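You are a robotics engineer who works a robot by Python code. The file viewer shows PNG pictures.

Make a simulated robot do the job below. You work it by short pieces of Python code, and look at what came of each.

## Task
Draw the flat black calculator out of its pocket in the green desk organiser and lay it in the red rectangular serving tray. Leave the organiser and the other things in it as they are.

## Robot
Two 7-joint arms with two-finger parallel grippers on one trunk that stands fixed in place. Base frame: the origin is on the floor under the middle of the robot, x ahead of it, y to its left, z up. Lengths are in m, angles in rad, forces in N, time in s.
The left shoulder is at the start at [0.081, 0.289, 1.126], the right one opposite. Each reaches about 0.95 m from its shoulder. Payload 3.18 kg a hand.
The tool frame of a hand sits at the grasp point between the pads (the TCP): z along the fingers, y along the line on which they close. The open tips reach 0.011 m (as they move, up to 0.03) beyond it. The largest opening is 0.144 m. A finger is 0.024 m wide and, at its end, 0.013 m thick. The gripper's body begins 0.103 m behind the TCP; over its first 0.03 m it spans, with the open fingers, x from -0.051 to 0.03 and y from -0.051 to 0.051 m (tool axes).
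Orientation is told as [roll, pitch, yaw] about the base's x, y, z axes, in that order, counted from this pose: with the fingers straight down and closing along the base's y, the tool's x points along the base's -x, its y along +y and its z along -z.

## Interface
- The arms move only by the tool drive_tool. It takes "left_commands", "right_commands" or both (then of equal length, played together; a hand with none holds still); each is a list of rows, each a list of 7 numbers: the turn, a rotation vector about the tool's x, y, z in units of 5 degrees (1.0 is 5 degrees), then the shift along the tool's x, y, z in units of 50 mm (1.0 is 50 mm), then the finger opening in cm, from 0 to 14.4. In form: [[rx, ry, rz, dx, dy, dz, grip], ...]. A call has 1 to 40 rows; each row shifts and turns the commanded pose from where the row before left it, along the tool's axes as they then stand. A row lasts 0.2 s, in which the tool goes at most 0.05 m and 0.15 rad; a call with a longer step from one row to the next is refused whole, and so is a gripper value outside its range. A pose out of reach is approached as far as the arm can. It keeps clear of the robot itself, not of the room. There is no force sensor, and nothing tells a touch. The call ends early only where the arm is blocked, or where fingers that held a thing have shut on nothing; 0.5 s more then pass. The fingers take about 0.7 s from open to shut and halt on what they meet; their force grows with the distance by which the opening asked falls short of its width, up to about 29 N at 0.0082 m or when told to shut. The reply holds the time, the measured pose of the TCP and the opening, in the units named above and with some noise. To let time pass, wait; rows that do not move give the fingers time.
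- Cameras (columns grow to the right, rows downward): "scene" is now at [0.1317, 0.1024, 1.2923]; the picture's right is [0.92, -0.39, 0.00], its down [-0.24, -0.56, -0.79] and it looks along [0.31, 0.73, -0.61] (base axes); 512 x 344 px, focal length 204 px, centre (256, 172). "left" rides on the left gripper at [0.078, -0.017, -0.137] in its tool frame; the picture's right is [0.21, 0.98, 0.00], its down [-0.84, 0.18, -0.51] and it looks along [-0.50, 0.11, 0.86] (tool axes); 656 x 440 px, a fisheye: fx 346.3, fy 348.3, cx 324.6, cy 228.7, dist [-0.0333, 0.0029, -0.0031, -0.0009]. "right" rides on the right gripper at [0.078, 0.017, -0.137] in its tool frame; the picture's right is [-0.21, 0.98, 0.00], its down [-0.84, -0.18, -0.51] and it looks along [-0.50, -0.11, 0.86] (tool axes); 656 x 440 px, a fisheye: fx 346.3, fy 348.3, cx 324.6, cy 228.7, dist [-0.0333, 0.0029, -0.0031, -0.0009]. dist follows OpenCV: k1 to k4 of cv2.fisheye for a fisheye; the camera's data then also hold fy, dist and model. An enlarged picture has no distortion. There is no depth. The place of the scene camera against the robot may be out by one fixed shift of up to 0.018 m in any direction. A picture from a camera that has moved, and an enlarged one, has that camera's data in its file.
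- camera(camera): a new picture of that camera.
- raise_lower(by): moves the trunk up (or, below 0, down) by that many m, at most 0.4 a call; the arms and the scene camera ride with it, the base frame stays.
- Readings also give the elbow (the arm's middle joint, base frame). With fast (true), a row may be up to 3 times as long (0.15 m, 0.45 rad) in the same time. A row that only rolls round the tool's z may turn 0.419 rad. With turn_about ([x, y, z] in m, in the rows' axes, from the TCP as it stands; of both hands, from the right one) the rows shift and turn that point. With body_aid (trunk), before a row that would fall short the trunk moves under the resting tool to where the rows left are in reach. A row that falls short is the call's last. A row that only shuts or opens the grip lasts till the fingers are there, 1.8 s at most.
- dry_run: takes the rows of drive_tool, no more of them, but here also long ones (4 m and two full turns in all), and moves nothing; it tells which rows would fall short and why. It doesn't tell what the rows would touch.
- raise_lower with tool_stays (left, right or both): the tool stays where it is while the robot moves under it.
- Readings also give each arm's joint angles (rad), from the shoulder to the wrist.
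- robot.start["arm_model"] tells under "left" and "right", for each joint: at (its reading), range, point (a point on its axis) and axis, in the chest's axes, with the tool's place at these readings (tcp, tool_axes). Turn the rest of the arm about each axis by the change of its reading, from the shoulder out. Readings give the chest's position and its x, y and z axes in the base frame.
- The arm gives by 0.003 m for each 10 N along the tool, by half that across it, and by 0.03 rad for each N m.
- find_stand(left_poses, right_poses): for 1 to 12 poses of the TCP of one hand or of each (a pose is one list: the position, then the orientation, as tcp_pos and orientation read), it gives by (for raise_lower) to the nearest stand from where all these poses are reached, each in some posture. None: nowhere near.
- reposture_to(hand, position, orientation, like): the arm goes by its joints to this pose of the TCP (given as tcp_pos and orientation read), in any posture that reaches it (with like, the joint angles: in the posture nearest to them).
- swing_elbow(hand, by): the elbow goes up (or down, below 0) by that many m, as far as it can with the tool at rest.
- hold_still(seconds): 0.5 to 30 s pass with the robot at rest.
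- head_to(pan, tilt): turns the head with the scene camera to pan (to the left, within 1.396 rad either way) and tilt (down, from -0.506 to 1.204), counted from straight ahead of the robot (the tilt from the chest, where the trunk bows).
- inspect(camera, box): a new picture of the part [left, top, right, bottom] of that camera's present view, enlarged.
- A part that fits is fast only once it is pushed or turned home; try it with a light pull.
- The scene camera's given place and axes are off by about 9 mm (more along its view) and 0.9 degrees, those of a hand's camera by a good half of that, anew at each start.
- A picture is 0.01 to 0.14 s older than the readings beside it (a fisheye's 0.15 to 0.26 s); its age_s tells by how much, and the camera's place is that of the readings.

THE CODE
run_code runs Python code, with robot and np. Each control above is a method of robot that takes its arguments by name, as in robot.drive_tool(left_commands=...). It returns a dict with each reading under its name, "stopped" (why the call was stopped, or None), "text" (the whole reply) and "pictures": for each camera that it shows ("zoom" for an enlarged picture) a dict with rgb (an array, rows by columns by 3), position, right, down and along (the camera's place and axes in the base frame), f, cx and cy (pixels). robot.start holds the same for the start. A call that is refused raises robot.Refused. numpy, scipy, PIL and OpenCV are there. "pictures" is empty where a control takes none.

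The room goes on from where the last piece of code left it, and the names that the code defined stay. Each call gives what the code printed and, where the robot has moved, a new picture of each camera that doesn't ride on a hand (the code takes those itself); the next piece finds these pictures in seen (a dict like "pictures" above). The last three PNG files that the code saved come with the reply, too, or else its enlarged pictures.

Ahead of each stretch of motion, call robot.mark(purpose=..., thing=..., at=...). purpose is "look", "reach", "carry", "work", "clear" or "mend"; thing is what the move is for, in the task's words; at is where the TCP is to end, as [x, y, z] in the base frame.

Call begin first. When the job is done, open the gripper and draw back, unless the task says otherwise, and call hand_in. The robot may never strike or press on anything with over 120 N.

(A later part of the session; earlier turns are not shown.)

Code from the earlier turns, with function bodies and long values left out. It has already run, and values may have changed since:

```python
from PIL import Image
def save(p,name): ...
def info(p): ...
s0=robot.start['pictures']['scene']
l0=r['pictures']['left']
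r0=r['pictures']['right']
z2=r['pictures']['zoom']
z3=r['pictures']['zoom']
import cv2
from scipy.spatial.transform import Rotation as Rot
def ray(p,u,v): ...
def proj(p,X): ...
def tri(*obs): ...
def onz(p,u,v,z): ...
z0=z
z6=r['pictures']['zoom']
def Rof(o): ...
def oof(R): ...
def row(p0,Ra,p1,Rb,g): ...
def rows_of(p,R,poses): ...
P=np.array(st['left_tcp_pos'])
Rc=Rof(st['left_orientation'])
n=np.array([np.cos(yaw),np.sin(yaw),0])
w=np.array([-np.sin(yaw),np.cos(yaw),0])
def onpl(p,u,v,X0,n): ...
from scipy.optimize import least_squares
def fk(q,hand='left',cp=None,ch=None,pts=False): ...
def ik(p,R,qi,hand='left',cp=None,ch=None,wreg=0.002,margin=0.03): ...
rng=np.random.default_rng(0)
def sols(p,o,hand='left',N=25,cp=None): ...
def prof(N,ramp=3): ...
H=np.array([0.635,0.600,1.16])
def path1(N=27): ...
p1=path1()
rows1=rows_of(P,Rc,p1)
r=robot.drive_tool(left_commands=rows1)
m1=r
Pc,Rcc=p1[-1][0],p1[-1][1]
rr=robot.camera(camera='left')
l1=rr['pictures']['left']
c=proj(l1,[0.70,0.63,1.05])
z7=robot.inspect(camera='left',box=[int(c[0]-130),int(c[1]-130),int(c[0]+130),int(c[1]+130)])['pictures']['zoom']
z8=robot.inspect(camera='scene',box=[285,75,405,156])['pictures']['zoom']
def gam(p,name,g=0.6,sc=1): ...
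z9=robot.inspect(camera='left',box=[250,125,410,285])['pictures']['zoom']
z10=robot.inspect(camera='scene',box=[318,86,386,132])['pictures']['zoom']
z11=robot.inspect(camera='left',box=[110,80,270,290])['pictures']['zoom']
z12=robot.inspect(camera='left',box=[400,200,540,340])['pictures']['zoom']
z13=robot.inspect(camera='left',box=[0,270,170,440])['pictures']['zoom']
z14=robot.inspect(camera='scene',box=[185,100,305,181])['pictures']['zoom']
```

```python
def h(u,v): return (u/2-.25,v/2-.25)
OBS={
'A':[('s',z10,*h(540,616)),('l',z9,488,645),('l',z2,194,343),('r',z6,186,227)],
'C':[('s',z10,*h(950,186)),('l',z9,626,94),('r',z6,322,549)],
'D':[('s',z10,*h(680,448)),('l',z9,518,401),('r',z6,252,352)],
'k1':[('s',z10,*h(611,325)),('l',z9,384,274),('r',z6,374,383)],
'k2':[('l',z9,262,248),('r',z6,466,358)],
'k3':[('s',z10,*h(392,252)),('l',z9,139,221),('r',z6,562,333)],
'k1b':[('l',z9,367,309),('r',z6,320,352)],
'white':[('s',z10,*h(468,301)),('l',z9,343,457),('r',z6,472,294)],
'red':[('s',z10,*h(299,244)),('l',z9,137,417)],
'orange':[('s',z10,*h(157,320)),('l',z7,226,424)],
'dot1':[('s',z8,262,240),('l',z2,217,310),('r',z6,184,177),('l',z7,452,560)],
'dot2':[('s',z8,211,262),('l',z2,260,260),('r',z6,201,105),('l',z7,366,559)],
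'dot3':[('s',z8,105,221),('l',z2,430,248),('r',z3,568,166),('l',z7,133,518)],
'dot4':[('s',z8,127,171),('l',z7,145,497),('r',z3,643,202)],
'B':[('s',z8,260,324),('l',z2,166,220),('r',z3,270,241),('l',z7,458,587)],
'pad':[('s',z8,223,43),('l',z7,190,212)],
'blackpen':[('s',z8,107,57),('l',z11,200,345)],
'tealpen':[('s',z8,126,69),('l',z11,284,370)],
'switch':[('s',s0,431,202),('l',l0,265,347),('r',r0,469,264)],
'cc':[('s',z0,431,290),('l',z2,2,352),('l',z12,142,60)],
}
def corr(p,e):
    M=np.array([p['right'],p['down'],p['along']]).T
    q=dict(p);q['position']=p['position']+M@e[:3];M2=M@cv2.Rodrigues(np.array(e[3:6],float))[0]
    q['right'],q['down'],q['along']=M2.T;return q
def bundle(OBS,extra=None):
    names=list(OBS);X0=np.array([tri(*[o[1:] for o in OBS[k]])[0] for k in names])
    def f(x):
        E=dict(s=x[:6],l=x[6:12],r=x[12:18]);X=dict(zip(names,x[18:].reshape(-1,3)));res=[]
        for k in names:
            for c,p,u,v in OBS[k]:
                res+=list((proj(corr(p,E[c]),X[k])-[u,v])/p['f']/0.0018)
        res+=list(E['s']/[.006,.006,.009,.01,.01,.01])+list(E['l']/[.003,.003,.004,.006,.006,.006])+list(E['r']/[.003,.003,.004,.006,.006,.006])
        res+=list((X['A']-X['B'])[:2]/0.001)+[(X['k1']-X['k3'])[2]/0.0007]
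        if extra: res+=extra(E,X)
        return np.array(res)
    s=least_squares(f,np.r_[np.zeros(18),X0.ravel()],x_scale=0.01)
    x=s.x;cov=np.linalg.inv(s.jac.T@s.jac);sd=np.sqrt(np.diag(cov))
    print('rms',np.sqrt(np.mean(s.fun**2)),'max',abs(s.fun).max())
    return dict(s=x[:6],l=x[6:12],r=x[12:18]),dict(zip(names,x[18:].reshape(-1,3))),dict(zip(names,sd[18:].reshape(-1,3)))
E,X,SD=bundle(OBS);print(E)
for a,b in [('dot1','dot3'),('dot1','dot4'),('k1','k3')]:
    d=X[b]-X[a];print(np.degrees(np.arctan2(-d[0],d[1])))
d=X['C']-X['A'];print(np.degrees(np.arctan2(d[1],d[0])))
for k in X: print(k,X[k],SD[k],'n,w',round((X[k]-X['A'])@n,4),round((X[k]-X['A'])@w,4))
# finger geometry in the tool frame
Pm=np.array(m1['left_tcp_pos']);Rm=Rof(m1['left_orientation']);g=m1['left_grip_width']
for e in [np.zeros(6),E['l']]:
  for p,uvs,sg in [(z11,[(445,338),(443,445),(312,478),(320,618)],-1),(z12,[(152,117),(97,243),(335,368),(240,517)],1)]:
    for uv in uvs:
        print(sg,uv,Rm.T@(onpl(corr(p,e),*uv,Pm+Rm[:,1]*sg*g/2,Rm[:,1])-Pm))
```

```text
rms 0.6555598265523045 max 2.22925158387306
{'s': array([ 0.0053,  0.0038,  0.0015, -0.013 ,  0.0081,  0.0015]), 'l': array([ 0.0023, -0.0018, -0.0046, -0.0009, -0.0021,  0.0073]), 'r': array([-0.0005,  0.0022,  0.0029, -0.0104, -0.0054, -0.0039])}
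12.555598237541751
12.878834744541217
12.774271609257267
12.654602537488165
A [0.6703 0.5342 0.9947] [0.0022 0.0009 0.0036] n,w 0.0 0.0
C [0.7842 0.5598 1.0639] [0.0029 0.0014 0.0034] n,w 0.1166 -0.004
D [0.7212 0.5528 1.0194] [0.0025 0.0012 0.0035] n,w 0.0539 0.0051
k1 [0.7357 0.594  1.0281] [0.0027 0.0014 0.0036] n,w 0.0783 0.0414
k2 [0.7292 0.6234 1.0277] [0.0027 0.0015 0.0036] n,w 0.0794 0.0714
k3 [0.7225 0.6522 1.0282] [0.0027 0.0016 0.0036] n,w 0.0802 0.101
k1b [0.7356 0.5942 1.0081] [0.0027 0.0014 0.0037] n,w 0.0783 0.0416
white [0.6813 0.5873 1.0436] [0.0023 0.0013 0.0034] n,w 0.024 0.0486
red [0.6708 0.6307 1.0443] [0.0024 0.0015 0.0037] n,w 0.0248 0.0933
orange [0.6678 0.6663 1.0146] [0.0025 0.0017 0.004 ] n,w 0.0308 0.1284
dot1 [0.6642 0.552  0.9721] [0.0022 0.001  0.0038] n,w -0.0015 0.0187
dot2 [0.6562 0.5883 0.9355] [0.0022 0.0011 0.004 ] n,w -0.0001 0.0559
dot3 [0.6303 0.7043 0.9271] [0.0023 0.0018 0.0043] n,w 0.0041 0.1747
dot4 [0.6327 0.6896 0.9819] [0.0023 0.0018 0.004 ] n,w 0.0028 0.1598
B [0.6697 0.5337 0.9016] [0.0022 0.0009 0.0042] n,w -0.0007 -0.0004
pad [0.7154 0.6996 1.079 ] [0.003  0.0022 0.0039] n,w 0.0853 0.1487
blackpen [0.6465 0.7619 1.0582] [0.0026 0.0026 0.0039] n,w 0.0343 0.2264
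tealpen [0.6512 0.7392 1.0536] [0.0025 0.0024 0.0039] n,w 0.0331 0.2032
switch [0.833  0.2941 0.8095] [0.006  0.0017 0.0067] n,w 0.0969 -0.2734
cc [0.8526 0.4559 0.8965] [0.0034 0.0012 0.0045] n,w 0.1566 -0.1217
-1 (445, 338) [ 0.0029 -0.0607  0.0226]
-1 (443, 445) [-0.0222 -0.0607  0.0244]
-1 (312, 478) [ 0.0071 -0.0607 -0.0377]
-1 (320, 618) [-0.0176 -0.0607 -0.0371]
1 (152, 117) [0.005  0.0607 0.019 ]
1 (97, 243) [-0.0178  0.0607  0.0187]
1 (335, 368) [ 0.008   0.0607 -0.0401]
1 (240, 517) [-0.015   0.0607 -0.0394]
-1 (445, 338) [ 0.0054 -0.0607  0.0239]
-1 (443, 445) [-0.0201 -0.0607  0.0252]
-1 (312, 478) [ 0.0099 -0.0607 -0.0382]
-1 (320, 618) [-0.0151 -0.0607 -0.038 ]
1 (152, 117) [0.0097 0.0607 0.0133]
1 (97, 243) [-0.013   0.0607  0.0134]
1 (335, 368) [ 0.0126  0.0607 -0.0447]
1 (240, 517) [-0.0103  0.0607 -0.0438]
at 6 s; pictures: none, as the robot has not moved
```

```python
def toolcam(p,Pm,Rm):
    q=dict(p);q['position']=Rm.T@(p['position']-Pm)
    for k in('right','down','along'):q[k]=Rm.T@p[k]
    return q
print(info(toolcam(l1,Pm,Rm)));print(info(toolcam(l0,P,Rc)))
t11=toolcam(z11,Pm,Rm);t12=toolcam(z12,Pm,Rm)
def mirror(p):
    q=dict(p)
    for k in('position','right','down','along'):q[k]=p[k]*[1,-1,1]
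    return q
FP=[((445,338),(152,117)),((443,445),(97,243)),((312,478),(335,368)),((320,618),(240,517)),((202,483),(453,402))]
def fing(e):
    out=[]
    for a,b in FP:
        o1,d1=ray(corr(t11,e),*a);o2,d2=ray(mirror(corr(t12,e)),*b)
        c=np.cross(d1,d2);c/=np.linalg.norm(c)
        out.append((tri((corr(t11,e),*a),(mirror(corr(t12,e)),*b))[0],(o1-o2)@c))
    return out
for e in [np.zeros(6),E['l']]:
    for x in fing(e):print(x)
    print()
def extra(E,X):
    F=fing(E['l']);r=[f[1]/0.0006 for f in F[:4]]+[F[4][1]/0.0002]
    r+=[(F[0][0][0]+F[1][0][0])/2/0.001,(F[2][0][0]+F[3][0][0])/2/0.001,(np.mean([f[0][1] for f in F[:4]])+g/2)/0.001]
    return r
E,X,SD=bundle(OBS,extra);print(E)
for x in fing(E['l']):print(x)
for k in X: print(k,X[k],SD[k])
```

```text
{'position': array([ 0.0759, -0.0176, -0.1361]), 'right': array([ 0.2081,  0.9781, -0.0013]), 'down': array([-0.8436,  0.1788, -0.5063]), 'along': array([-0.495 ,  0.1064,  0.8623]), 'f': 346.3, 'cx': 324.6, 'cy': 228.7, 'fy': 348.3, 'dist': array([-0.0333,  0.0029, -0.0031, -0.0009]), 'model': 'fisheye', 'age_s': 0.199}
{'position': array([ 0.0781, -0.0166, -0.1384]), 'right': array([0.2079, 0.9781, 0.0003]), 'down': array([-0.8426,  0.1793, -0.5078]), 'along': array([-0.4968,  0.1053,  0.8615]), 'f': 346.3, 'cx': 324.6, 'cy': 228.7, 'fy': 348.3, 'dist': array([-0.0333,  0.0029, -0.0031, -0.0009]), 'model': 'fisheye', 'age_s': 0.187}
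(array([ 0.0068, -0.0585,  0.0145]), np.float64(-0.0003692628046884176))
(array([-0.0139, -0.0572,  0.0115]), np.float64(-0.0007585981803899715))
(array([ 0.0099, -0.0588, -0.0423]), np.float64(0.0006482647810888003))
(array([-0.0124, -0.0584, -0.0424]), np.float64(-0.0002769130154668097))
(array([ 0.0093, -0.0705, -0.045 ]), np.float64(-0.0008958312991590397))

(array([ 0.0156, -0.0545,  0.0011]), np.float64(0.0004794543205771348))
(array([-0.0046, -0.0538, -0.0003]), np.float64(7.80636843123219e-05))
(array([ 0.0181, -0.0551, -0.0512]), np.float64(0.001403406067174508))
(array([-0.0039, -0.0554, -0.0503]), np.float64(0.0004863353679181125))
(array([ 0.0171, -0.0665, -0.0533]), np.float64(0.00010667874134596514))

rms 0.6844101925710844 max 2.279534985750148
{'s': array([ 0.0049,  0.0041,  0.0006, -0.013 ,  0.0076, -0.0003]), 'l': array([ 0.0004, -0.0028, -0.0056, -0.0023,  0.0005,  0.0052]), 'r': array([-0.0009,  0.0024,  0.0022, -0.0112, -0.0047, -0.0049])}
(array([ 0.01  , -0.06  ,  0.0147]), np.float64(0.00026333539332966995))
(array([-0.0118, -0.059 ,  0.0126]), np.float64(-0.00013665317627135508))
(array([ 0.0126, -0.0609, -0.0425]), np.float64(0.001343482181397934))
(array([-0.0112, -0.0609, -0.0419]), np.float64(0.0003825942524233092))
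(array([ 0.0118, -0.0732, -0.0451]), np.float64(-0.00012166157019919979))
A [0.6705 0.535  0.9948] [0.002  0.0005 0.0032]
C [0.7847 0.5611 1.0641] [0.0026 0.0006 0.003 ]
D [0.7215 0.5538 1.0195] [0.0023 0.0006 0.0032]
k1 [0.736  0.5953 1.0282] [0.0024 0.0008 0.0032]
k2 [0.7294 0.6247 1.0277] [0.0024 0.0009 0.0032]
k3 [0.7227 0.6536 1.0282] [0.0024 0.001  0.0032]
k1b [0.7359 0.5954 1.0082] [0.0024 0.0008 0.0033]
white [0.6815 0.5886 1.0437] [0.0021 0.0007 0.003 ]
red [0.6709 0.6321 1.0444] [0.0022 0.0009 0.0033]
orange [0.6678 0.6676 1.0146] [0.0022 0.0012 0.0036]
dot1 [0.6643 0.5528 0.9722] [0.002  0.0006 0.0034]
dot2 [0.6562 0.5892 0.9356] [0.002  0.0008 0.0036]
dot3 [0.6301 0.7053 0.9271] [0.002  0.0014 0.0039]
dot4 [0.6326 0.6908 0.9818] [0.0019 0.0013 0.0036]
B [0.6698 0.5344 0.9016] [0.002  0.0006 0.0038]
pad [0.7154 0.7012 1.0791] [0.0027 0.0015 0.0035]
blackpen [0.6463 0.7635 1.0583] [0.0021 0.0021 0.0036]
tealpen [0.651  0.7407 1.0536] [0.0022 0.0018 0.0036]
switch [0.8338 0.2946 0.8096] [0.0058 0.0016 0.0063]
cc [0.8529 0.4566 0.897 ] [0.0033 0.0008 0.0042]
at 6 s; pictures: none, as the robot has not moved
```

```python
yaw=np.radians(12.9);n=np.array([np.cos(yaw),np.sin(yaw),0]);w=np.array([-np.sin(yaw),np.cos(yaw),0]);ez=np.array([0,0,1.])
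O=X['A']*[1,1,0];F=np.array([n,w,ez]).T
def loc(x):return F.T@(np.array(x)-O)
def wld(x):return O+F@np.array(x)
for k in X: print(k,loc(X[k]))
from scipy.spatial import ConvexHull
sph=rng.normal(size=(400,3));sph/=np.linalg.norm(sph,axis=1)[:,None]
def projN(p,Xs):
    d=Xs-p['position'];c=np.c_[d@p['right'],d@p['down'],d@p['along']]
    return np.c_[p['cx']+p['f']*c[:,0]/c[:,2],p['cy']+p['f']*c[:,1]/c[:,2]]
def rbox(b):
    n0,n1,w0,w1,zt,r=b
    cs=np.array([[a,c,z] for a in(n0+r,n1-r) for c in(w0+r,w1-r) for z in(0.905+r,zt-r)])
    return ((cs[:,None]+r*sph[None]).reshape(-1,3))@F.T+O
c9=corr(z9,E['l']);c10=corr(z10,E['s']);c6=corr(z6,E['r'])
SIL=[(c9,[(62,160),(65,280),(70,120),(88,97),(150,107),(300,141),(460,178),(483,190),(487,225),(460,285),(420,353)]),(c10,[h(*x) for x in[(338,215),(352,165),(365,148),(395,138),(560,188),(730,239),(752,260),(735,330),(708,410)]]),(c6,[(365,460),(500,426),(640,391),(300,420)])]
def fs(b):
    Xs=rbox(b);res=[]
    for p,uv in SIL:
        eq=ConvexHull(projN(p,Xs)).equations
        res+=list((np.array(uv)@eq[:,:2].T+eq[:,2]).max(1)/p['f']/0.001)
    return np.r_[res,(b[0]-loc(X['k2'])[0]-0.001)/0.0007]
s=least_squares(fs,[0.079,0.097,0.023,0.124,1.05,0.004],x_scale=0.001,diff_step=None);CB=s.x;print(CB,np.round(s.fun,1))
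for p,nm in[(c9,'o1.png'),(c10,'o2.png')]:
    im=(255*(p['rgb']/255.)**.6).astype(np.uint8).copy();uv=projN(p,rbox(CB));cv2.polylines(im,[np.round(uv[ConvexHull(uv).vertices]).astype(np.int32)],True,(0,255,255),1);Image.fromarray(im).save(nm)
# tray
c14=corr(z14,E['s']);cl0=corr(l0,E['l']);c13=corr(z13,E['l']);cr0=corr(r0,E['r'])
for zz in (0.925,0.935,0.945):
    print(zz)
    print(' scene near',[onz(c14,*h(*uv),zz)[:2] for uv in[(400,620),(840,544)]],'far',[onz(c14,*h(*uv),zz)[:2] for uv in[(200,121),(520,86)]],'right',[onz(c14,*h(*uv),zz)[:2] for uv in[(640,130),(880,450)]])
    print(' l0 near',[onz(cl0,*uv,zz)[:2] for uv in[(503,122),(447,230)]],'left',[onz(cl0,*uv,zz)[:2] for uv in[(550,107),(630,175)]],'far',[onz(cl0,*uv,zz)[:2] for uv in[(646,220),(598,293)]],'right',[onz(cl0,*uv,zz)[:2] for uv in[(520,290),(570,304)]])
    print(' z13 far',[onz(c13,*uv,zz)[:2] for uv in[(2,283),(245,58)]],'left',[onz(c13,*uv,zz)[:2] for uv in[(2,470),(143,569)]],'right',[onz(c13,*uv,zz)[:2] for uv in[(340,54),(460,127)]])
```

```text
A [0.     0.     0.9948]
C [ 0.1172 -0.0001  1.0641]
D [0.0539 0.0069 1.0195]
k1 [0.0774 0.0441 1.0282]
k2 [0.0774 0.0742 1.0277]
k3 [0.0774 0.1039 1.0282]
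k1b [0.0772 0.0442 1.0082]
white [0.0227 0.0497 1.0437]
red [0.0221 0.0945 1.0444]
orange [0.027  0.1298 1.0146]
dot1 [-0.0021  0.0187  0.9722]
dot2 [-0.0019  0.056   0.9356]
dot3 [-0.0014  0.175   0.9271]
dot4 [-0.0021  0.1603  0.9818]
B [-0.0008 -0.0005  0.9016]
pad [0.0809 0.152  1.0791]
blackpen [0.0274 0.2281 1.0583]
tealpen [0.0269 0.2048 1.0536]
switch [ 0.1056 -0.2709  0.8096]
cc [ 0.1604 -0.1172  0.897 ]
[0.078  0.0974 0.0237 0.1238 1.0494 0.0065] [ 1.4 -0.9 -0.1  0.4 -0.2  0.  -0.3 -1.5 -1.6  0.3  1.6 -0.9 -1.  -0.2  0.3  0.1  0.4  0.4  1.3  1.6  1.7 -0.5  0.8 -1.6 -0.7]
0.925
 scene near [array([0.2526, 0.5455]), array([0.4113, 0.5263])] far [array([0.2854, 0.9928]), array([0.4596, 0.9737])] right [array([0.4962, 0.8927]), array([0.4559, 0.5746])]
 l0 near [array([0.2185, 0.5431]), array([0.3884, 0.5211])] left [array([0.1721, 0.6102]), array([0.2048, 0.852 ])] far [array([0.2673, 0.9838]), array([0.4567, 0.9555])] right [array([0.4734, 0.7153]), array([0.4927, 0.8803])]
 z13 far [array([0.2752, 0.9717]), array([0.4542, 0.9521])] left [array([0.2034, 0.8827]), array([0.1889, 0.7692])] right [array([0.4865, 0.8831]), array([0.4699, 0.7442])]
0.935
 scene near [array([0.2494, 0.5332]), array([0.4037, 0.5146])] far [array([0.2812, 0.9682]), array([0.4507, 0.9497])] right [array([0.4863, 0.8709]), array([0.4471, 0.5615])]
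 l0 near [array([0.2178, 0.5371]), array([0.3835, 0.5156])] left [array([0.1725, 0.6025]), array([0.2044, 0.8383])] far [array([0.2654, 0.9668]), array([0.45  , 0.9393])] right [array([0.4664, 0.705 ]), array([0.4852, 0.8659])]
 z13 far [array([0.2829, 0.9622]), array([0.4572, 0.9431])] left [array([0.213 , 0.8755]), array([0.1988, 0.7649])] right [array([0.4888, 0.8759]), array([0.4726, 0.7405])]
0.945
 scene near [array([0.2462, 0.521 ]), array([0.3961, 0.5028])] far [array([0.2771, 0.9437]), array([0.4418, 0.9257])] right [array([0.4764, 0.849 ]), array([0.4383, 0.5484])]
 l0 near [array([0.217, 0.531]), array([0.3785, 0.5101])] left [array([0.1729, 0.5948]), array([0.204 , 0.8246])] far [array([0.2634, 0.9499]), array([0.4434, 0.923 ])] right [array([0.4593, 0.6947]), array([0.4776, 0.8515])]
 z13 far [array([0.2906, 0.9527]), array([0.4603, 0.9341])] left [array([0.2226, 0.8683]), array([0.2088, 0.7607])] right [array([0.491 , 0.8687]), array([0.4753, 0.7369])]
at 6 s; pictures: o1.png, o2.png
```

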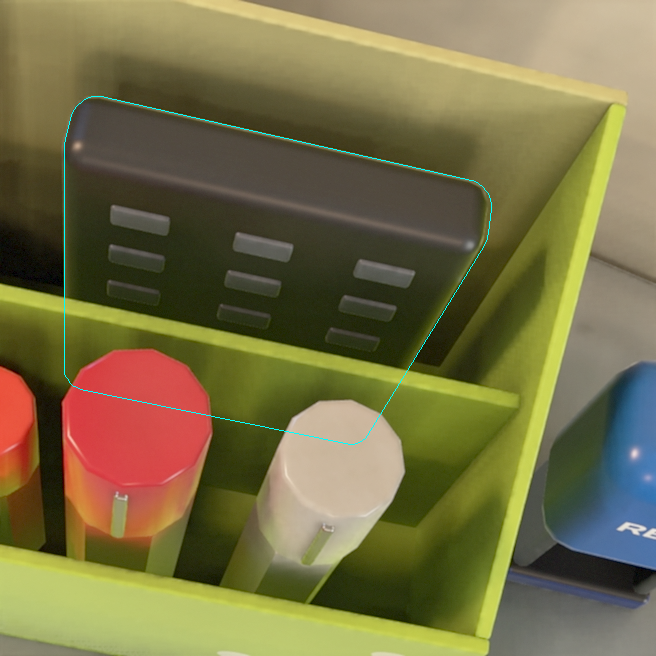

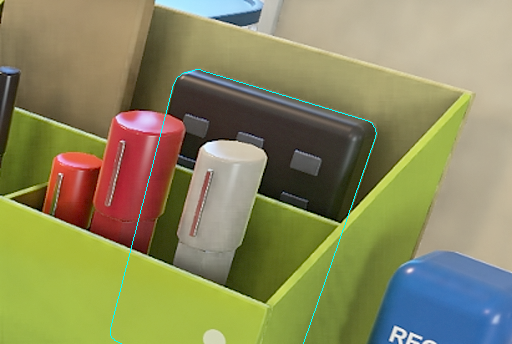

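```python
from scipy.spatial.transform import Slerp
gc=0.12
def line(p0,Ra,g0,p1,Rb,g1,N,ramp=2,gfast=1.0):
    sl=Slerp([0,1],Rot.from_matrix([Ra,Rb]))
    return [(p0+(p1-p0)*s,sl(min(s,1)).as_matrix(),g0+(g1-g0)*min(1,s*gfast)) for s in prof(N,ramp)]
def go(poses,dry=False):
    global Pc,Rcc,gc
    rows=rows_of(Pc,Rcc,poses)
    d=robot.dry_run(left_commands=rows)['text']
    if dry or 'every row is in reach' not in d: print(d);return None
    r=robot.drive_tool(left_commands=rows)
    Pc,Rcc,gc=poses[-1]
    print('stopped',r['stopped'],'cmd',Pc,oof(Rcc));print({k:r[k] for k in['time_s','left_tcp_pos','left_orientation','left_grip_width','left_joint angles','left_elbow']})
    return r
a=0.95;Rg=Rof([0,a,np.pi+yaw])
G=wld([0.0885,0.074,1.018])-0.022*Rg[:,2];print(G,loc(G))
u=(G-Pc)/np.linalg.norm(G-Pc);PG=G-0.042*u
robot.mark(purpose='reach',thing='flat black calculator',at=[float(x) for x in G])
m2=go(line(Pc,Rcc,0.107,PG,Rg,0.107,7))
l2=robot.camera(camera='left')['pictures']['left'];save(l2,'l2.png');print(info(l2))
z15=robot.inspect(camera='left',box=[170,90,490,400])['pictures']['zoom'];gam(z15,'z15.png',0.7)
z16=robot.inspect(camera='scene',box=[240,10,420,131])['pictures']['zoom'];gam(z16,'z16.png',0.8,2)
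```

```text
[0.7228 0.6229 1.0308] [0.0706 0.074  1.0308]
stopped None cmd [0.6994 0.6168 1.0652] [ 0.      0.95   -2.9164]
{'time_s': 7.9, 'left_tcp_pos': [0.7003, 0.618, 1.0667], 'left_orientation': [0.002, 0.947, -2.916], 'left_grip_width': 0.1066, 'left_joint angles': [-0.583, 1.817, 0.803, 1.679, -2.208, 0.948, 0.483], 'left_elbow': [0.1709, 0.6337, 1.1955]}
{'position': array([0.632 , 0.6193, 1.2088]), 'right': array([ 0.338 , -0.9256,  0.1704]), 'down': array([-0.8405, -0.3782, -0.388 ]), 'along': array([ 0.4236, -0.0121, -0.9058]), 'f': 346.3, 'cx': 324.6, 'cy': 228.7, 'fy': 348.3, 'dist': array([-0.0333,  0.0029, -0.0031, -0.0009]), 'model': 'fisheye', 'age_s': 0.201}
at 8 s; pictures: scene, l2.png, z15.png, z16.png
```

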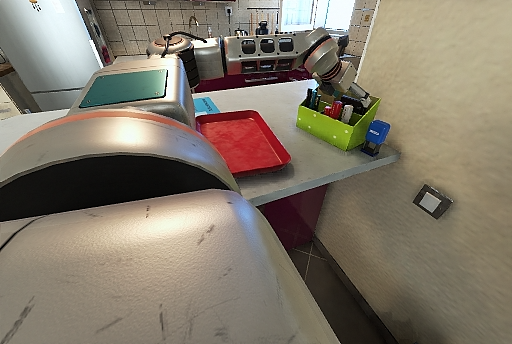

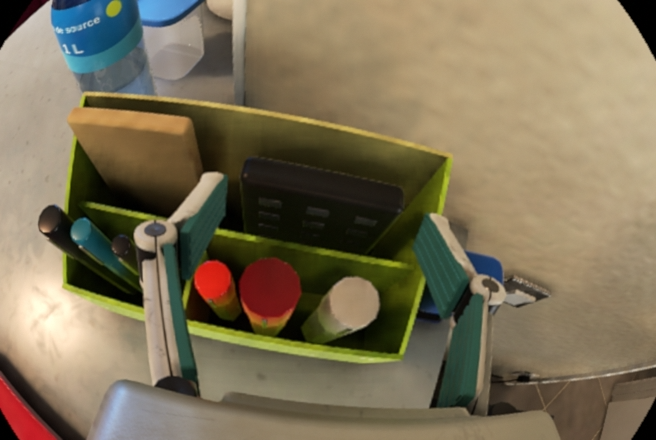

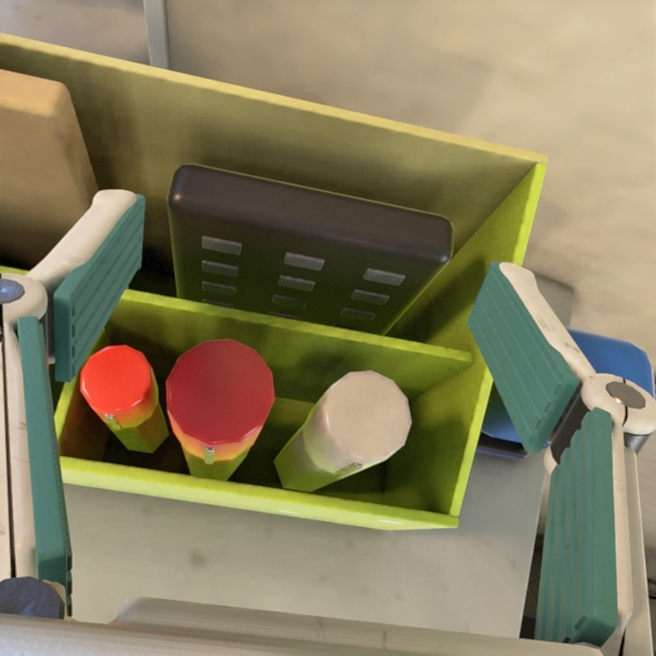

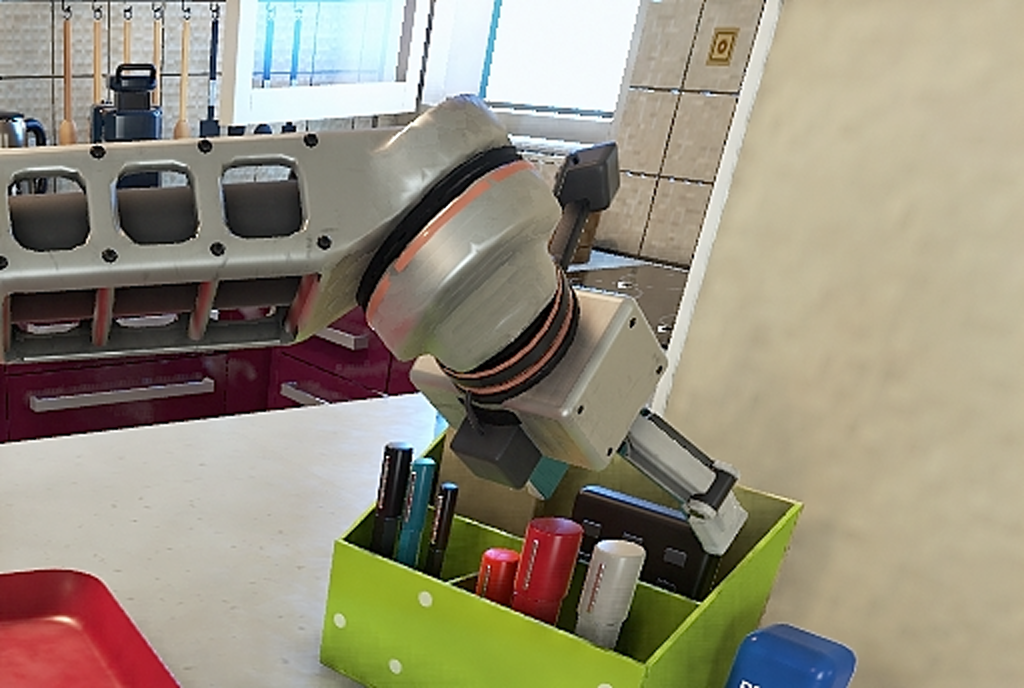

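```python
for k,uv in dict(A=(458,518),C=(547,158),D=(472,357),k1=(384,277),k2=(303,261),k3=(221,245),k1b=(369,298),white=(368,418),red=(220,392),orange=(116,380),pad=(63,111)).items():
    if k!='pad': OBS[k].append(('l',z15,*uv))
E,X,SD=bundle(OBS,extra);print(E)
for k in ['A','B','C','D','k1','k2','k3','white','red','pad','cc']: print(k,loc(X[k]),SD[k])
c15=corr(z15,E['l']);c9=corr(z9,E['l']);c10=corr(z10,E['s']);c6=corr(z6,E['r']);c16=corr(z16,E['s'])
SIL=[(c9,SIL[0][1]),(c10,SIL[1][1]),(c6,SIL[2][1]),(c15,[(168,205),(176,290),(174,175),(190,165),(310,189),(440,215),(452,228),(452,255),(420,295),(392,328)])]
s=least_squares(fs,CB,x_scale=0.001);CB=s.x;print(CB,np.round(s.fun,1))
def tcp_from_cam(p):
    Mt=np.array([[0.2079,0.9781,0.0003],[-0.8426,0.1793,-0.5078],[-0.4968,0.1053,0.8615]]).T
    R=Rot.from_matrix(np.array([p['right'],p['down'],p['along']]).T@Mt.T).as_matrix()
    return p['position']-R@[0.078,-0.0166,-0.137],R
P2,R2=tcp_from_cam(l2);print(P2,oof(R2),loc(P2),loc(Pc))
for i in range(4): print(tcp_from_cam(robot.camera(camera='left')['pictures']['left'])[0])
g2=0.1066
for sg,uvs in[(-1,[(145,198),(143,262),(67,293),(70,378)]),(1,[(493,263),(468,322),(569,382),(527,451)])]:
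    for uv in uvs:
        x=onpl(c15,*uv,P2+R2[:,1]*sg*g2/2,R2[:,1]);print(sg,R2.T@(x-P2),loc(x))
for uv in[(145,198),(99,192),(493,263),(531,270),(538,287),(590,370)]:
    x=onpl(c15,*uv,P2+R2[:,0]*0.011,R2[:,0]);print(uv,R2.T@(x-P2),loc(x))
print('cam in z16',2*proj(c16,l2['position']))
im=cv2.resize((255*(z16['rgb']/255.)**.8).astype(np.uint8),None,fx=2,fy=2,interpolation=cv2.INTER_CUBIC)
for x in[-.011,.011]:
    for y in[.0533,.0663]:
        cv2.circle(im,tuple(np.round(2*proj(c16,P2+R2@[x,y,0.02])+.5).astype(int).tolist()),2,(255,0,255),-1)
cv2.circle(im,tuple(np.round(2*proj(c16,l2['position'])).astype(int).tolist()),3,(255,0,255),-1)
Image.fromarray(im).save('o3.png')
for uv in[(616,143),(618,190),(570,152),(600,210)]:
    print(R2.T@(onpl(c16,*h(*uv),P2,R2[:,1])-P2))
```

```text
rms 0.7993664359294697 max 3.223000655416244
{'s': array([ 0.0068,  0.0049,  0.0039, -0.0154,  0.0086, -0.0006]), 'l': array([ 0.0007, -0.0077, -0.0007, -0.01  , -0.0011,  0.0042]), 'r': array([-0.0002,  0.0028,  0.0054, -0.0121, -0.0064, -0.0055])}
A [0.0043 0.0004 0.9899] [0.0013 0.0003 0.0023]
B [ 0.0029 -0.0005  0.8968] [0.0014 0.0005 0.0027]
C [ 0.1199 -0.0002  1.06  ] [0.0017 0.0004 0.0022]
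D [0.0587 0.007  1.0152] [0.0015 0.0004 0.0022]
k1 [0.0811 0.0444 1.0237] [0.0016 0.0004 0.0023]
k2 [0.0816 0.0747 1.0232] [0.0016 0.0005 0.0023]
k3 [0.0816 0.1044 1.0237] [0.0016 0.0006 0.0023]
white [0.0259 0.0499 1.0396] [0.0014 0.0004 0.0022]
red [0.0263 0.0949 1.04  ] [0.0014 0.0005 0.0025]
pad [0.0857 0.1524 1.0744] [0.0019 0.0011 0.0028]
cc [ 0.1636 -0.1172  0.8931] [0.0023 0.0007 0.0031]
[0.0809 0.1018 0.0243 0.1239 1.0445 0.0067] [ 1.  -0.9  0.6  1.8  0.9  1.1  0.8  0.3 -0.2 -0.1  1.6 -1.3 -1.2  0.3  0.8  0.6  1.1  1.1  1.7  2.   2.5  0.3  1.4 -1.3 -1.7  2.  -0.4 -0.4 -1.9
 -2.1 -2.3 -1.5  0.2  2.2 -2.3]
[0.6999 0.6177 1.0656] [ 0.0029  0.9481 -2.9128] [0.0471 0.074  1.0656] [0.0465 0.0733 1.0652]
[0.6999 0.6177 1.0656]
[0.6999 0.6177 1.0656]
[0.6999 0.6177 1.0656]
[0.6999 0.6177 1.0656]
-1 [ 0.0086 -0.0533  0.031 ] [0.0773 0.1273 1.0543]
-1 [-0.0153 -0.0533  0.034 ] [0.0657 0.1272 1.0332]
-1 [ 0.0149 -0.0533 -0.0337] [0.0284 0.1273 1.0972]
-1 [-0.0084 -0.0533 -0.0324] [0.0158 0.1272 1.0775]
1 [0.0125 0.0533 0.023 ] [0.0732 0.0207 1.0624]
1 [-0.0099  0.0533  0.0234] [0.0604 0.0206 1.044 ]
1 [ 0.0154  0.0533 -0.0358] [0.0271 0.0207 1.099 ]
1 [-0.0072  0.0533 -0.0346] [0.0149 0.0206 1.08  ]
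(145, 198) [ 0.011  -0.0522  0.0258] [0.0745 0.1261 1.0593]
(99, 192) [ 0.011  -0.0647  0.0241] [0.073  0.1387 1.0604]
(493, 263) [0.011  0.0548 0.0263] [0.075  0.0192 1.0592]
(531, 270) [0.011  0.0674 0.0265] [0.0751 0.0066 1.0592]
(538, 287) [0.011  0.0659 0.0156] [0.0663 0.008  1.0655]
(590, 370) [ 0.011   0.0657 -0.0233] [0.0347 0.0083 1.0882]
cam in z16 [592.8324 208.733 ]
[ 0.0905  0.     -0.1699]
[ 0.0811 -0.     -0.1499]
[ 0.069  -0.     -0.1963]
[ 0.0687 -0.     -0.1543]
at 8 s; pictures: o3.png
```

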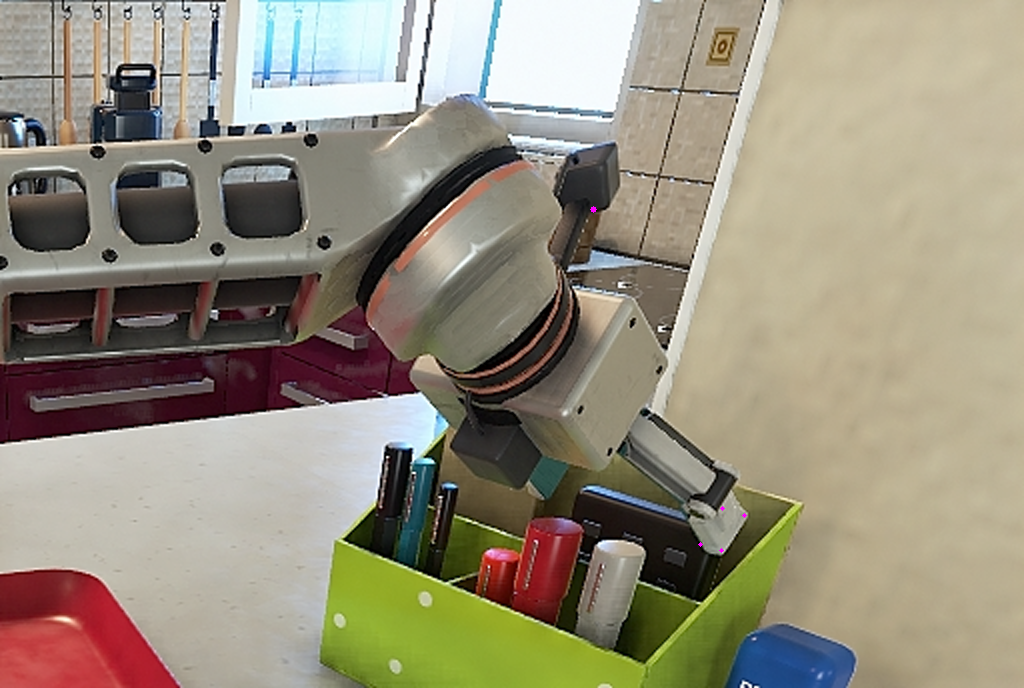

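```python
G=wld([0.0712,0.0747,1.029])
robot.mark(purpose='reach',thing='flat black calculator',at=[float(x) for x in G])
ps=line(Pc,Rcc,0.107,G,Rg,0.107,5)
ps+= [(G,Rg,0.107),(G,Rg,0.088),(G,Rg,0.088)]
m3=go(ps)
l3=robot.camera(camera='left')['pictures']['left'];save(l3,'l3.png');P3,R3=tcp_from_cam(l3);print(loc(P3),oof(R3))
z17=robot.inspect(camera='left',box=[170,90,490,400])['pictures']['zoom'];gam(z17,'z17.png',0.7)
z18=robot.inspect(camera='scene',box=[285,75,405,156])['pictures']['zoom'];gam(z18,'z18.png',0.8,2)
c17=corr(z17,E['l'])
for k in['A','C','k1','k2','k3','white','red']:print(k,proj(c17,X[k]))
```

```text
stopped None cmd [0.7232 0.6238 1.029 ] [ 0.      0.95   -2.9164]
{'time_s': 10.0, 'left_tcp_pos': [0.724, 0.6242, 1.0308], 'left_orientation': [-0.001, 0.954, -2.922], 'left_grip_width': 0.1, 'left_joint angles': [-0.693, 1.873, 0.787, 1.604, -2.199, 0.803, 0.576], 'left_elbow': [0.1927, 0.629, 1.1964]}
[0.0728 0.0747 1.0304] [-0.0016  0.9519 -2.9186]
A [506.248  607.1744]
C [620.963  156.8998]
k1 [413.647  307.4925]
k2 [312.65   288.9467]
k3 [209.8894 270.0186]
white [401.3564 500.0715]
red [205.7969 470.8422]
at 10 s; pictures: scene, l3.png, z17.png, z18.png
```

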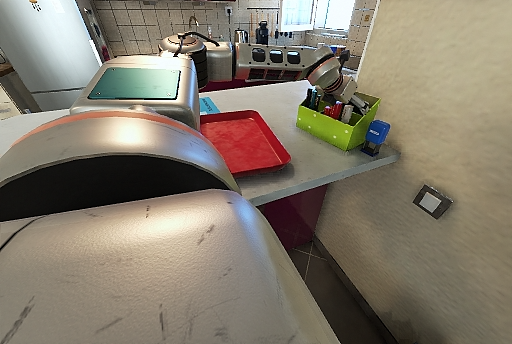

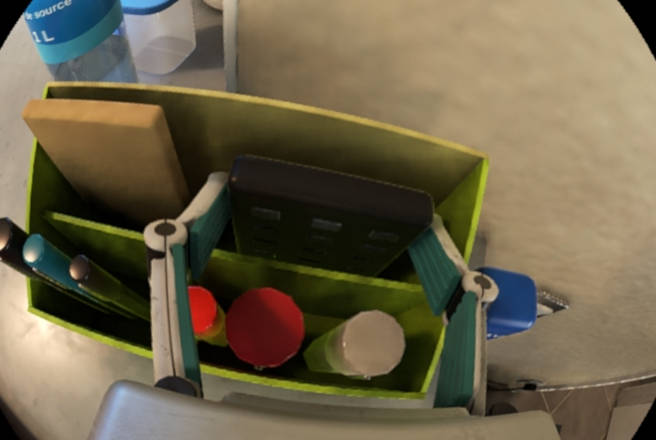

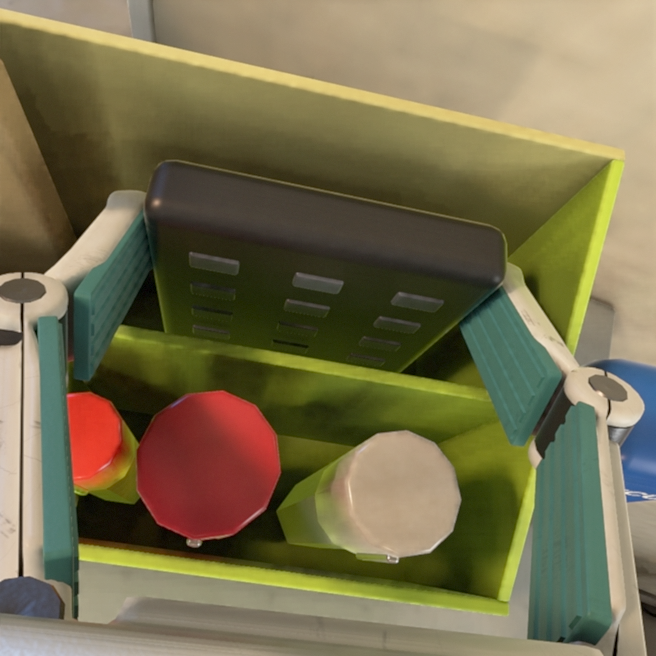

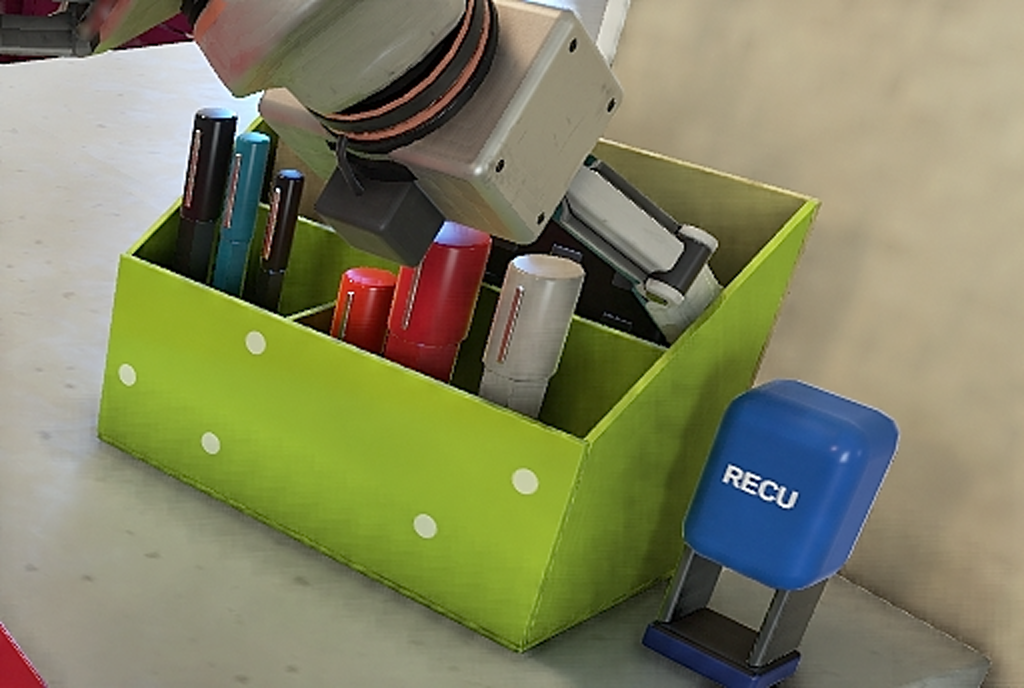

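```python
L=G+[0,0,0.17]-0.002*n
robot.mark(purpose='carry',thing='flat black calculator',at=[float(x) for x in L])
m4=go(line(Pc,Rcc,0.088,L,Rg,0.088,10,ramp=3))
l4=robot.camera(camera='left')['pictures']['left'];save(l4,'l4.png');P4,R4=tcp_from_cam(l4);print(loc(P4),oof(R4))
z19=robot.inspect(camera='left',box=[170,90,490,400])['pictures']['zoom'];gam(z19,'z19.png',0.7)
z20=robot.inspect(camera='scene',box=[250,20,450,155])['pictures']['zoom'];gam(z20,'z20.png',0.8,2)
```

```text
stopped None cmd [0.7212 0.6233 1.199 ] [ 0.      0.95   -2.9164]
{'time_s': 12.4, 'left_tcp_pos': [0.7242, 0.6228, 1.2012], 'left_orientation': [-0.001, 0.951, -2.922], 'left_grip_width': 0.1, 'left_joint angles': [-0.464, 2.011, 0.85, 1.417, -1.948, 1.094, 0.204], 'left_elbow': [0.1991, 0.6072, 1.2567]}
[0.0709 0.0736 1.1988] [-0.0038  0.9508 -2.92  ]
at 12 s; pictures: scene, l4.png, z19.png, z20.png
```

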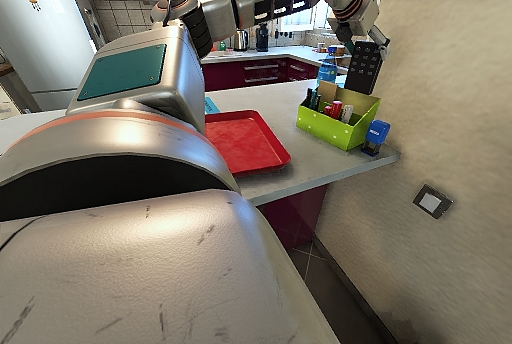

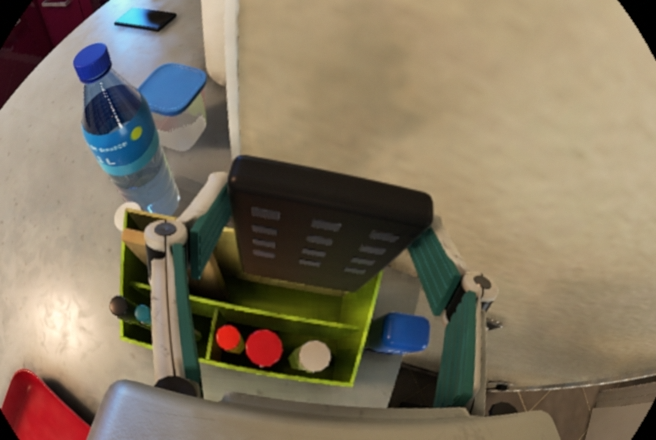

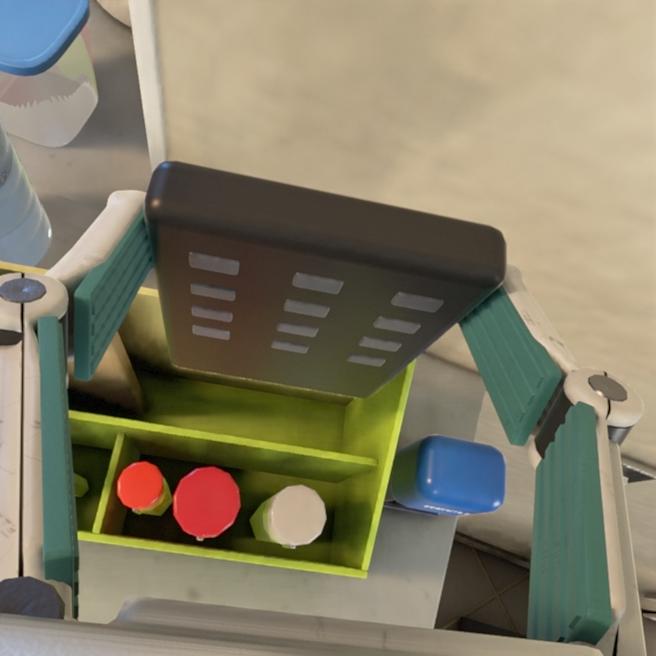

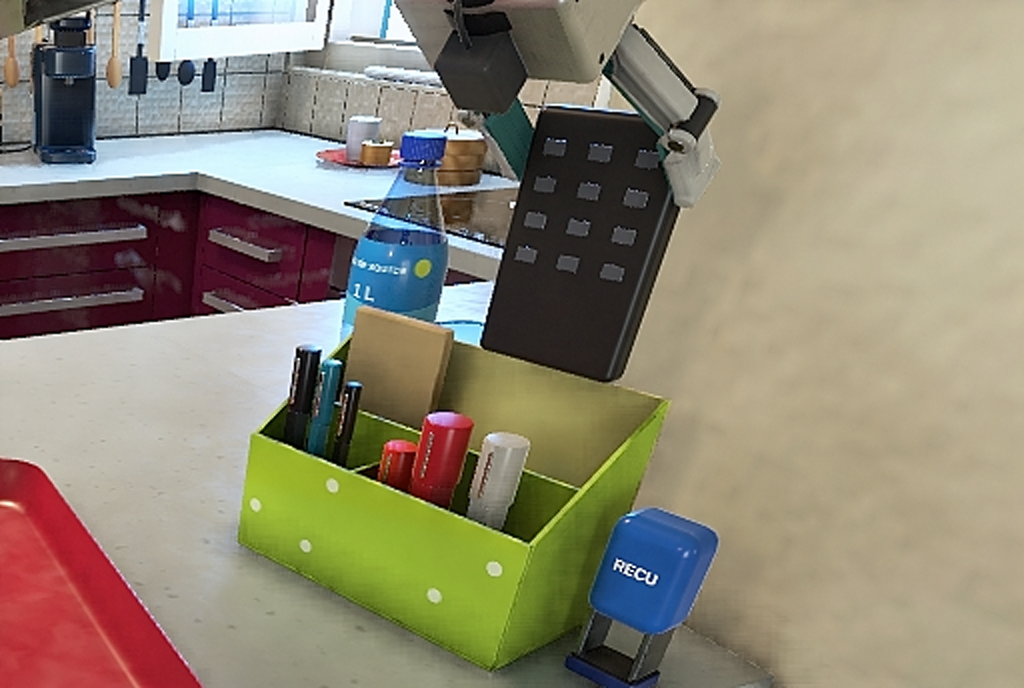

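```python
for k,uv in dict(A=(508,604),C=(623,153),white=(393,492),red=(209,465)).items(): OBS[k].append(('l',z17,*uv))
for k,uv in dict(A=(367,571),white=(296,515),red=(207,502),orange=(141,486)).items(): OBS[k].append(('l',z19,*uv))
for k,(a_,b_) in dict(h1=((214,264),(555,147)),h2=((318,283),(600,153)),h3=((211,331),(525,254)),h4=((290,347),(568,263)),h5=((366,361),(612,272)),h6=((397,326),(635,198))).items():
    OBS[k]=[('l',z19,*a_),('s',z20,*h(*b_))]
E,X,SD=bundle(OBS,extra);print(E)
for k in ['A','B','k2','cc','h1','h2','h3','h4','h5','h6']: print(k,loc(X[k]),SD[k])
c19=corr(z19,E['l']);c20=corr(z20,E['s'])
print('bottom corners',loc(tri((c19,172,366),(c20,*h(481,346)))[0]),loc(tri((c19,368,398),(c20,*h(610,381)))[0]))
yl=np.pi-0.125;al=a-np.pi/2
T=np.array([0.382,0.715,0.972])
def carry(N=18):
    out=[];C1=L+np.array([-0.17,0.02,0.01]);C2=T+[0,0,0.16]
    for s in prof(N,3):
        p=(1-s)**3*L+3*s*(1-s)**2*C1+3*s*s*(1-s)*C2+s**3*T
        t=min(1,s/0.97)
        out.append((p,Rof([0,a+(al-a)*t,np.pi+yaw+(yl-np.pi-yaw)*t]),0.088))
    return out
pc=carry();q=np.array(m4['left_joint angles'])
bot=Rg.T@(wld([0.1,0.124,1.07])-L)
for p,R,g_ in pc:
    q,e=ik(p,R,q);print(p,'bot',loc(p+R@bot),'cam',loc(p+R@[0.1,-0.02,-0.15]),'elb',fk(q,pts=True)[2][3])
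print(max(np.linalg.norm(r[:3])*np.radians(5) for r in rows_of(Pc,Rcc,pc)),max(np.linalg.norm(r[3:6])*.05 for r in rows_of(Pc,Rcc,pc)))
go(pc,dry=True)
```

```text
rms 0.9314812176209313 max 3.9323357365689144
{'s': array([ 0.0064,  0.007 ,  0.0014, -0.0153,  0.0074,  0.0018]), 'l': array([ 0.0007, -0.0062,  0.0003, -0.0054, -0.0015,  0.0054]), 'r': array([-0.0018,  0.0021,  0.0055, -0.0129, -0.0077, -0.0059])}
A [ 0.0048 -0.0003  0.9876] [0.0012 0.0003 0.0021]
B [ 0.0039 -0.0008  0.8936] [0.0013 0.0005 0.0025]
k2 [0.0823 0.0744 1.0208] [0.0014 0.0004 0.0021]
cc [ 0.1661 -0.1183  0.8889] [0.0021 0.0007 0.0028]
h1 [0.0802 0.1021 1.1937] [0.0014 0.0005 0.0022]
h2 [0.08   0.0724 1.1938] [0.0014 0.0004 0.0022]
h3 [0.0809 0.1029 1.1331] [0.0014 0.0005 0.0023]
h4 [0.0797 0.0727 1.1333] [0.0013 0.0005 0.0023]
h5 [0.0791 0.0431 1.1334] [0.0013 0.0005 0.0022]
h6 [0.0792 0.0431 1.1739] [0.0013 0.0004 0.0022]
bottom corners [0.0821 0.1201 1.0713] [0.0821 0.025  1.0712]
[0.7135 0.6243 1.1994] bot [0.0898 0.1265 1.0697] cam [0.0023 0.0977 1.3695] elb [0.1944 0.6091 1.2587]
[0.6948 0.6268 1.1999] bot [0.065  0.133  1.0687] cam [-0.0049  0.105   1.3732] elb [0.187  0.611  1.2603]
[0.6652 0.6317 1.1991] bot [0.0258 0.1443 1.0667] cam [-0.0156  0.1166  1.3764] elb [0.1768 0.613  1.2631]
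[0.6328 0.6379 1.1963] bot [-0.0172  0.1583  1.0638] cam [-0.0265  0.1295  1.376 ] elb [0.1672 0.6142 1.2665]
[0.6012 0.645  1.1912] bot [-0.0591  0.1735  1.0602] cam [-0.0364  0.1421  1.3714] elb [0.1593 0.6146 1.2704]
[0.5706 0.6526 1.184 ] bot [-0.0996  0.1896  1.0558] cam [-0.0453  0.1541  1.3627] elb [0.1527 0.6142 1.2746]
[0.5413 0.6605 1.1746] bot [-0.1382  0.2063  1.0507] cam [-0.0532  0.1653  1.3498] elb [0.1472 0.6133 1.2791]
[0.5137 0.6686 1.163 ] bot [-0.1747  0.2233  1.0447] cam [-0.0601  0.1755  1.3328] elb [0.143  0.6119 1.2838]
[0.4879 0.6767 1.1492] bot [-0.2085  0.2403  1.038 ] cam [-0.066   0.1845  1.3118] elb [0.1403 0.61   1.2885]
[0.4642 0.6844 1.1334] bot [-0.2394  0.2569  1.0303] cam [-0.0709  0.1921  1.2868] elb [0.1397 0.6078 1.293 ]
[0.443  0.6918 1.1153] bot [-0.267   0.2727  1.0216] cam [-0.0748  0.1982  1.258 ] elb [0.1418 0.6055 1.2967]
[0.4245 0.6985 1.0952] bot [-0.2909  0.2876  1.0118] cam [-0.0776  0.2027  1.2255] elb [0.1472 0.6032 1.2989]
[0.409  0.7043 1.0729] bot [-0.3109  0.301   1.0008] cam [-0.0792  0.2053  1.1894] elb [0.1564 0.601  1.2991]
[0.3967 0.7091 1.0485] bot [-0.3266  0.3126  0.9885] cam [-0.0796  0.2061  1.1499] elb [0.17   0.5988 1.2964]
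[0.388  0.7125 1.0219] bot [-0.3378  0.322   0.9747] cam [-0.0787  0.2049  1.1071] elb [0.1885 0.5962 1.2904]
[0.3833 0.7144 0.9963] bot [-0.3437  0.3283  0.9609] cam [-0.0765  0.202   1.0661] elb [0.2098 0.5926 1.2814]
[0.3821 0.715  0.9792] bot [-0.3452  0.3303  0.9484] cam [-0.0757  0.2007  1.0431] elb [0.2188 0.5928 1.2731]
[0.382 0.715 0.972] bot [-0.3453  0.3304  0.9412] cam [-0.0758  0.2008  1.0358] elb [0.219  0.5946 1.269 ]
0.10773289197204622 0.03312073941040925
every row is in reach
at 12 s; pictures: scene
```

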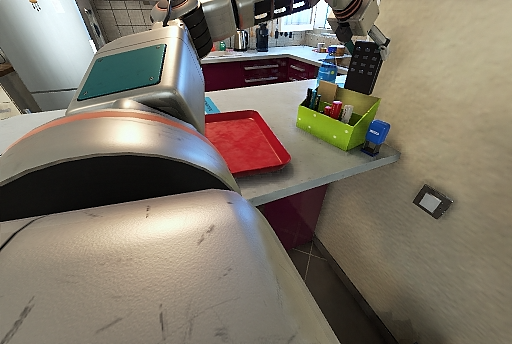

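```python
T=np.array([0.378,0.715,0.962]);pc=carry(18)
robot.mark(purpose='carry',thing='flat black calculator',at=[0.378,0.715,0.928])
m5=go(pc)
l5=robot.camera(camera='left')['pictures']['left'];save(l5,'l5.png');P5,R5=tcp_from_cam(l5);print(P5,oof(R5))
z21=robot.inspect(camera='left',box=[170,90,490,400])['pictures']['zoom'];gam(z21,'z21.png',0.7)
z22=robot.inspect(camera='scene',box=[185,100,305,181])['pictures']['zoom'];gam(z22,'z22.png',0.8,2)
```

```text
stopped stopped in row 4 (left hand): the held thing left the tool; the commanded pose is now the measured one cmd [0.378 0.715 0.962] [ 0.     -0.6208  3.0166]
{'time_s': 13.7, 'left_tcp_pos': [0.6582, 0.633, 1.1978], 'left_orientation': [-0.001, 0.744, -2.967], 'left_grip_width': 0.0872, 'left_joint angles': [-0.328, 1.972, 0.81, 1.403, -1.881, 1.417, -0.091], 'left_elbow': [0.1746, 0.6144, 1.2648]}
[0.6573 0.6321 1.1974] [-0.0037  0.746  -2.9664]
at 14 s; pictures: scene, l5.png, z21.png, z22.png
```

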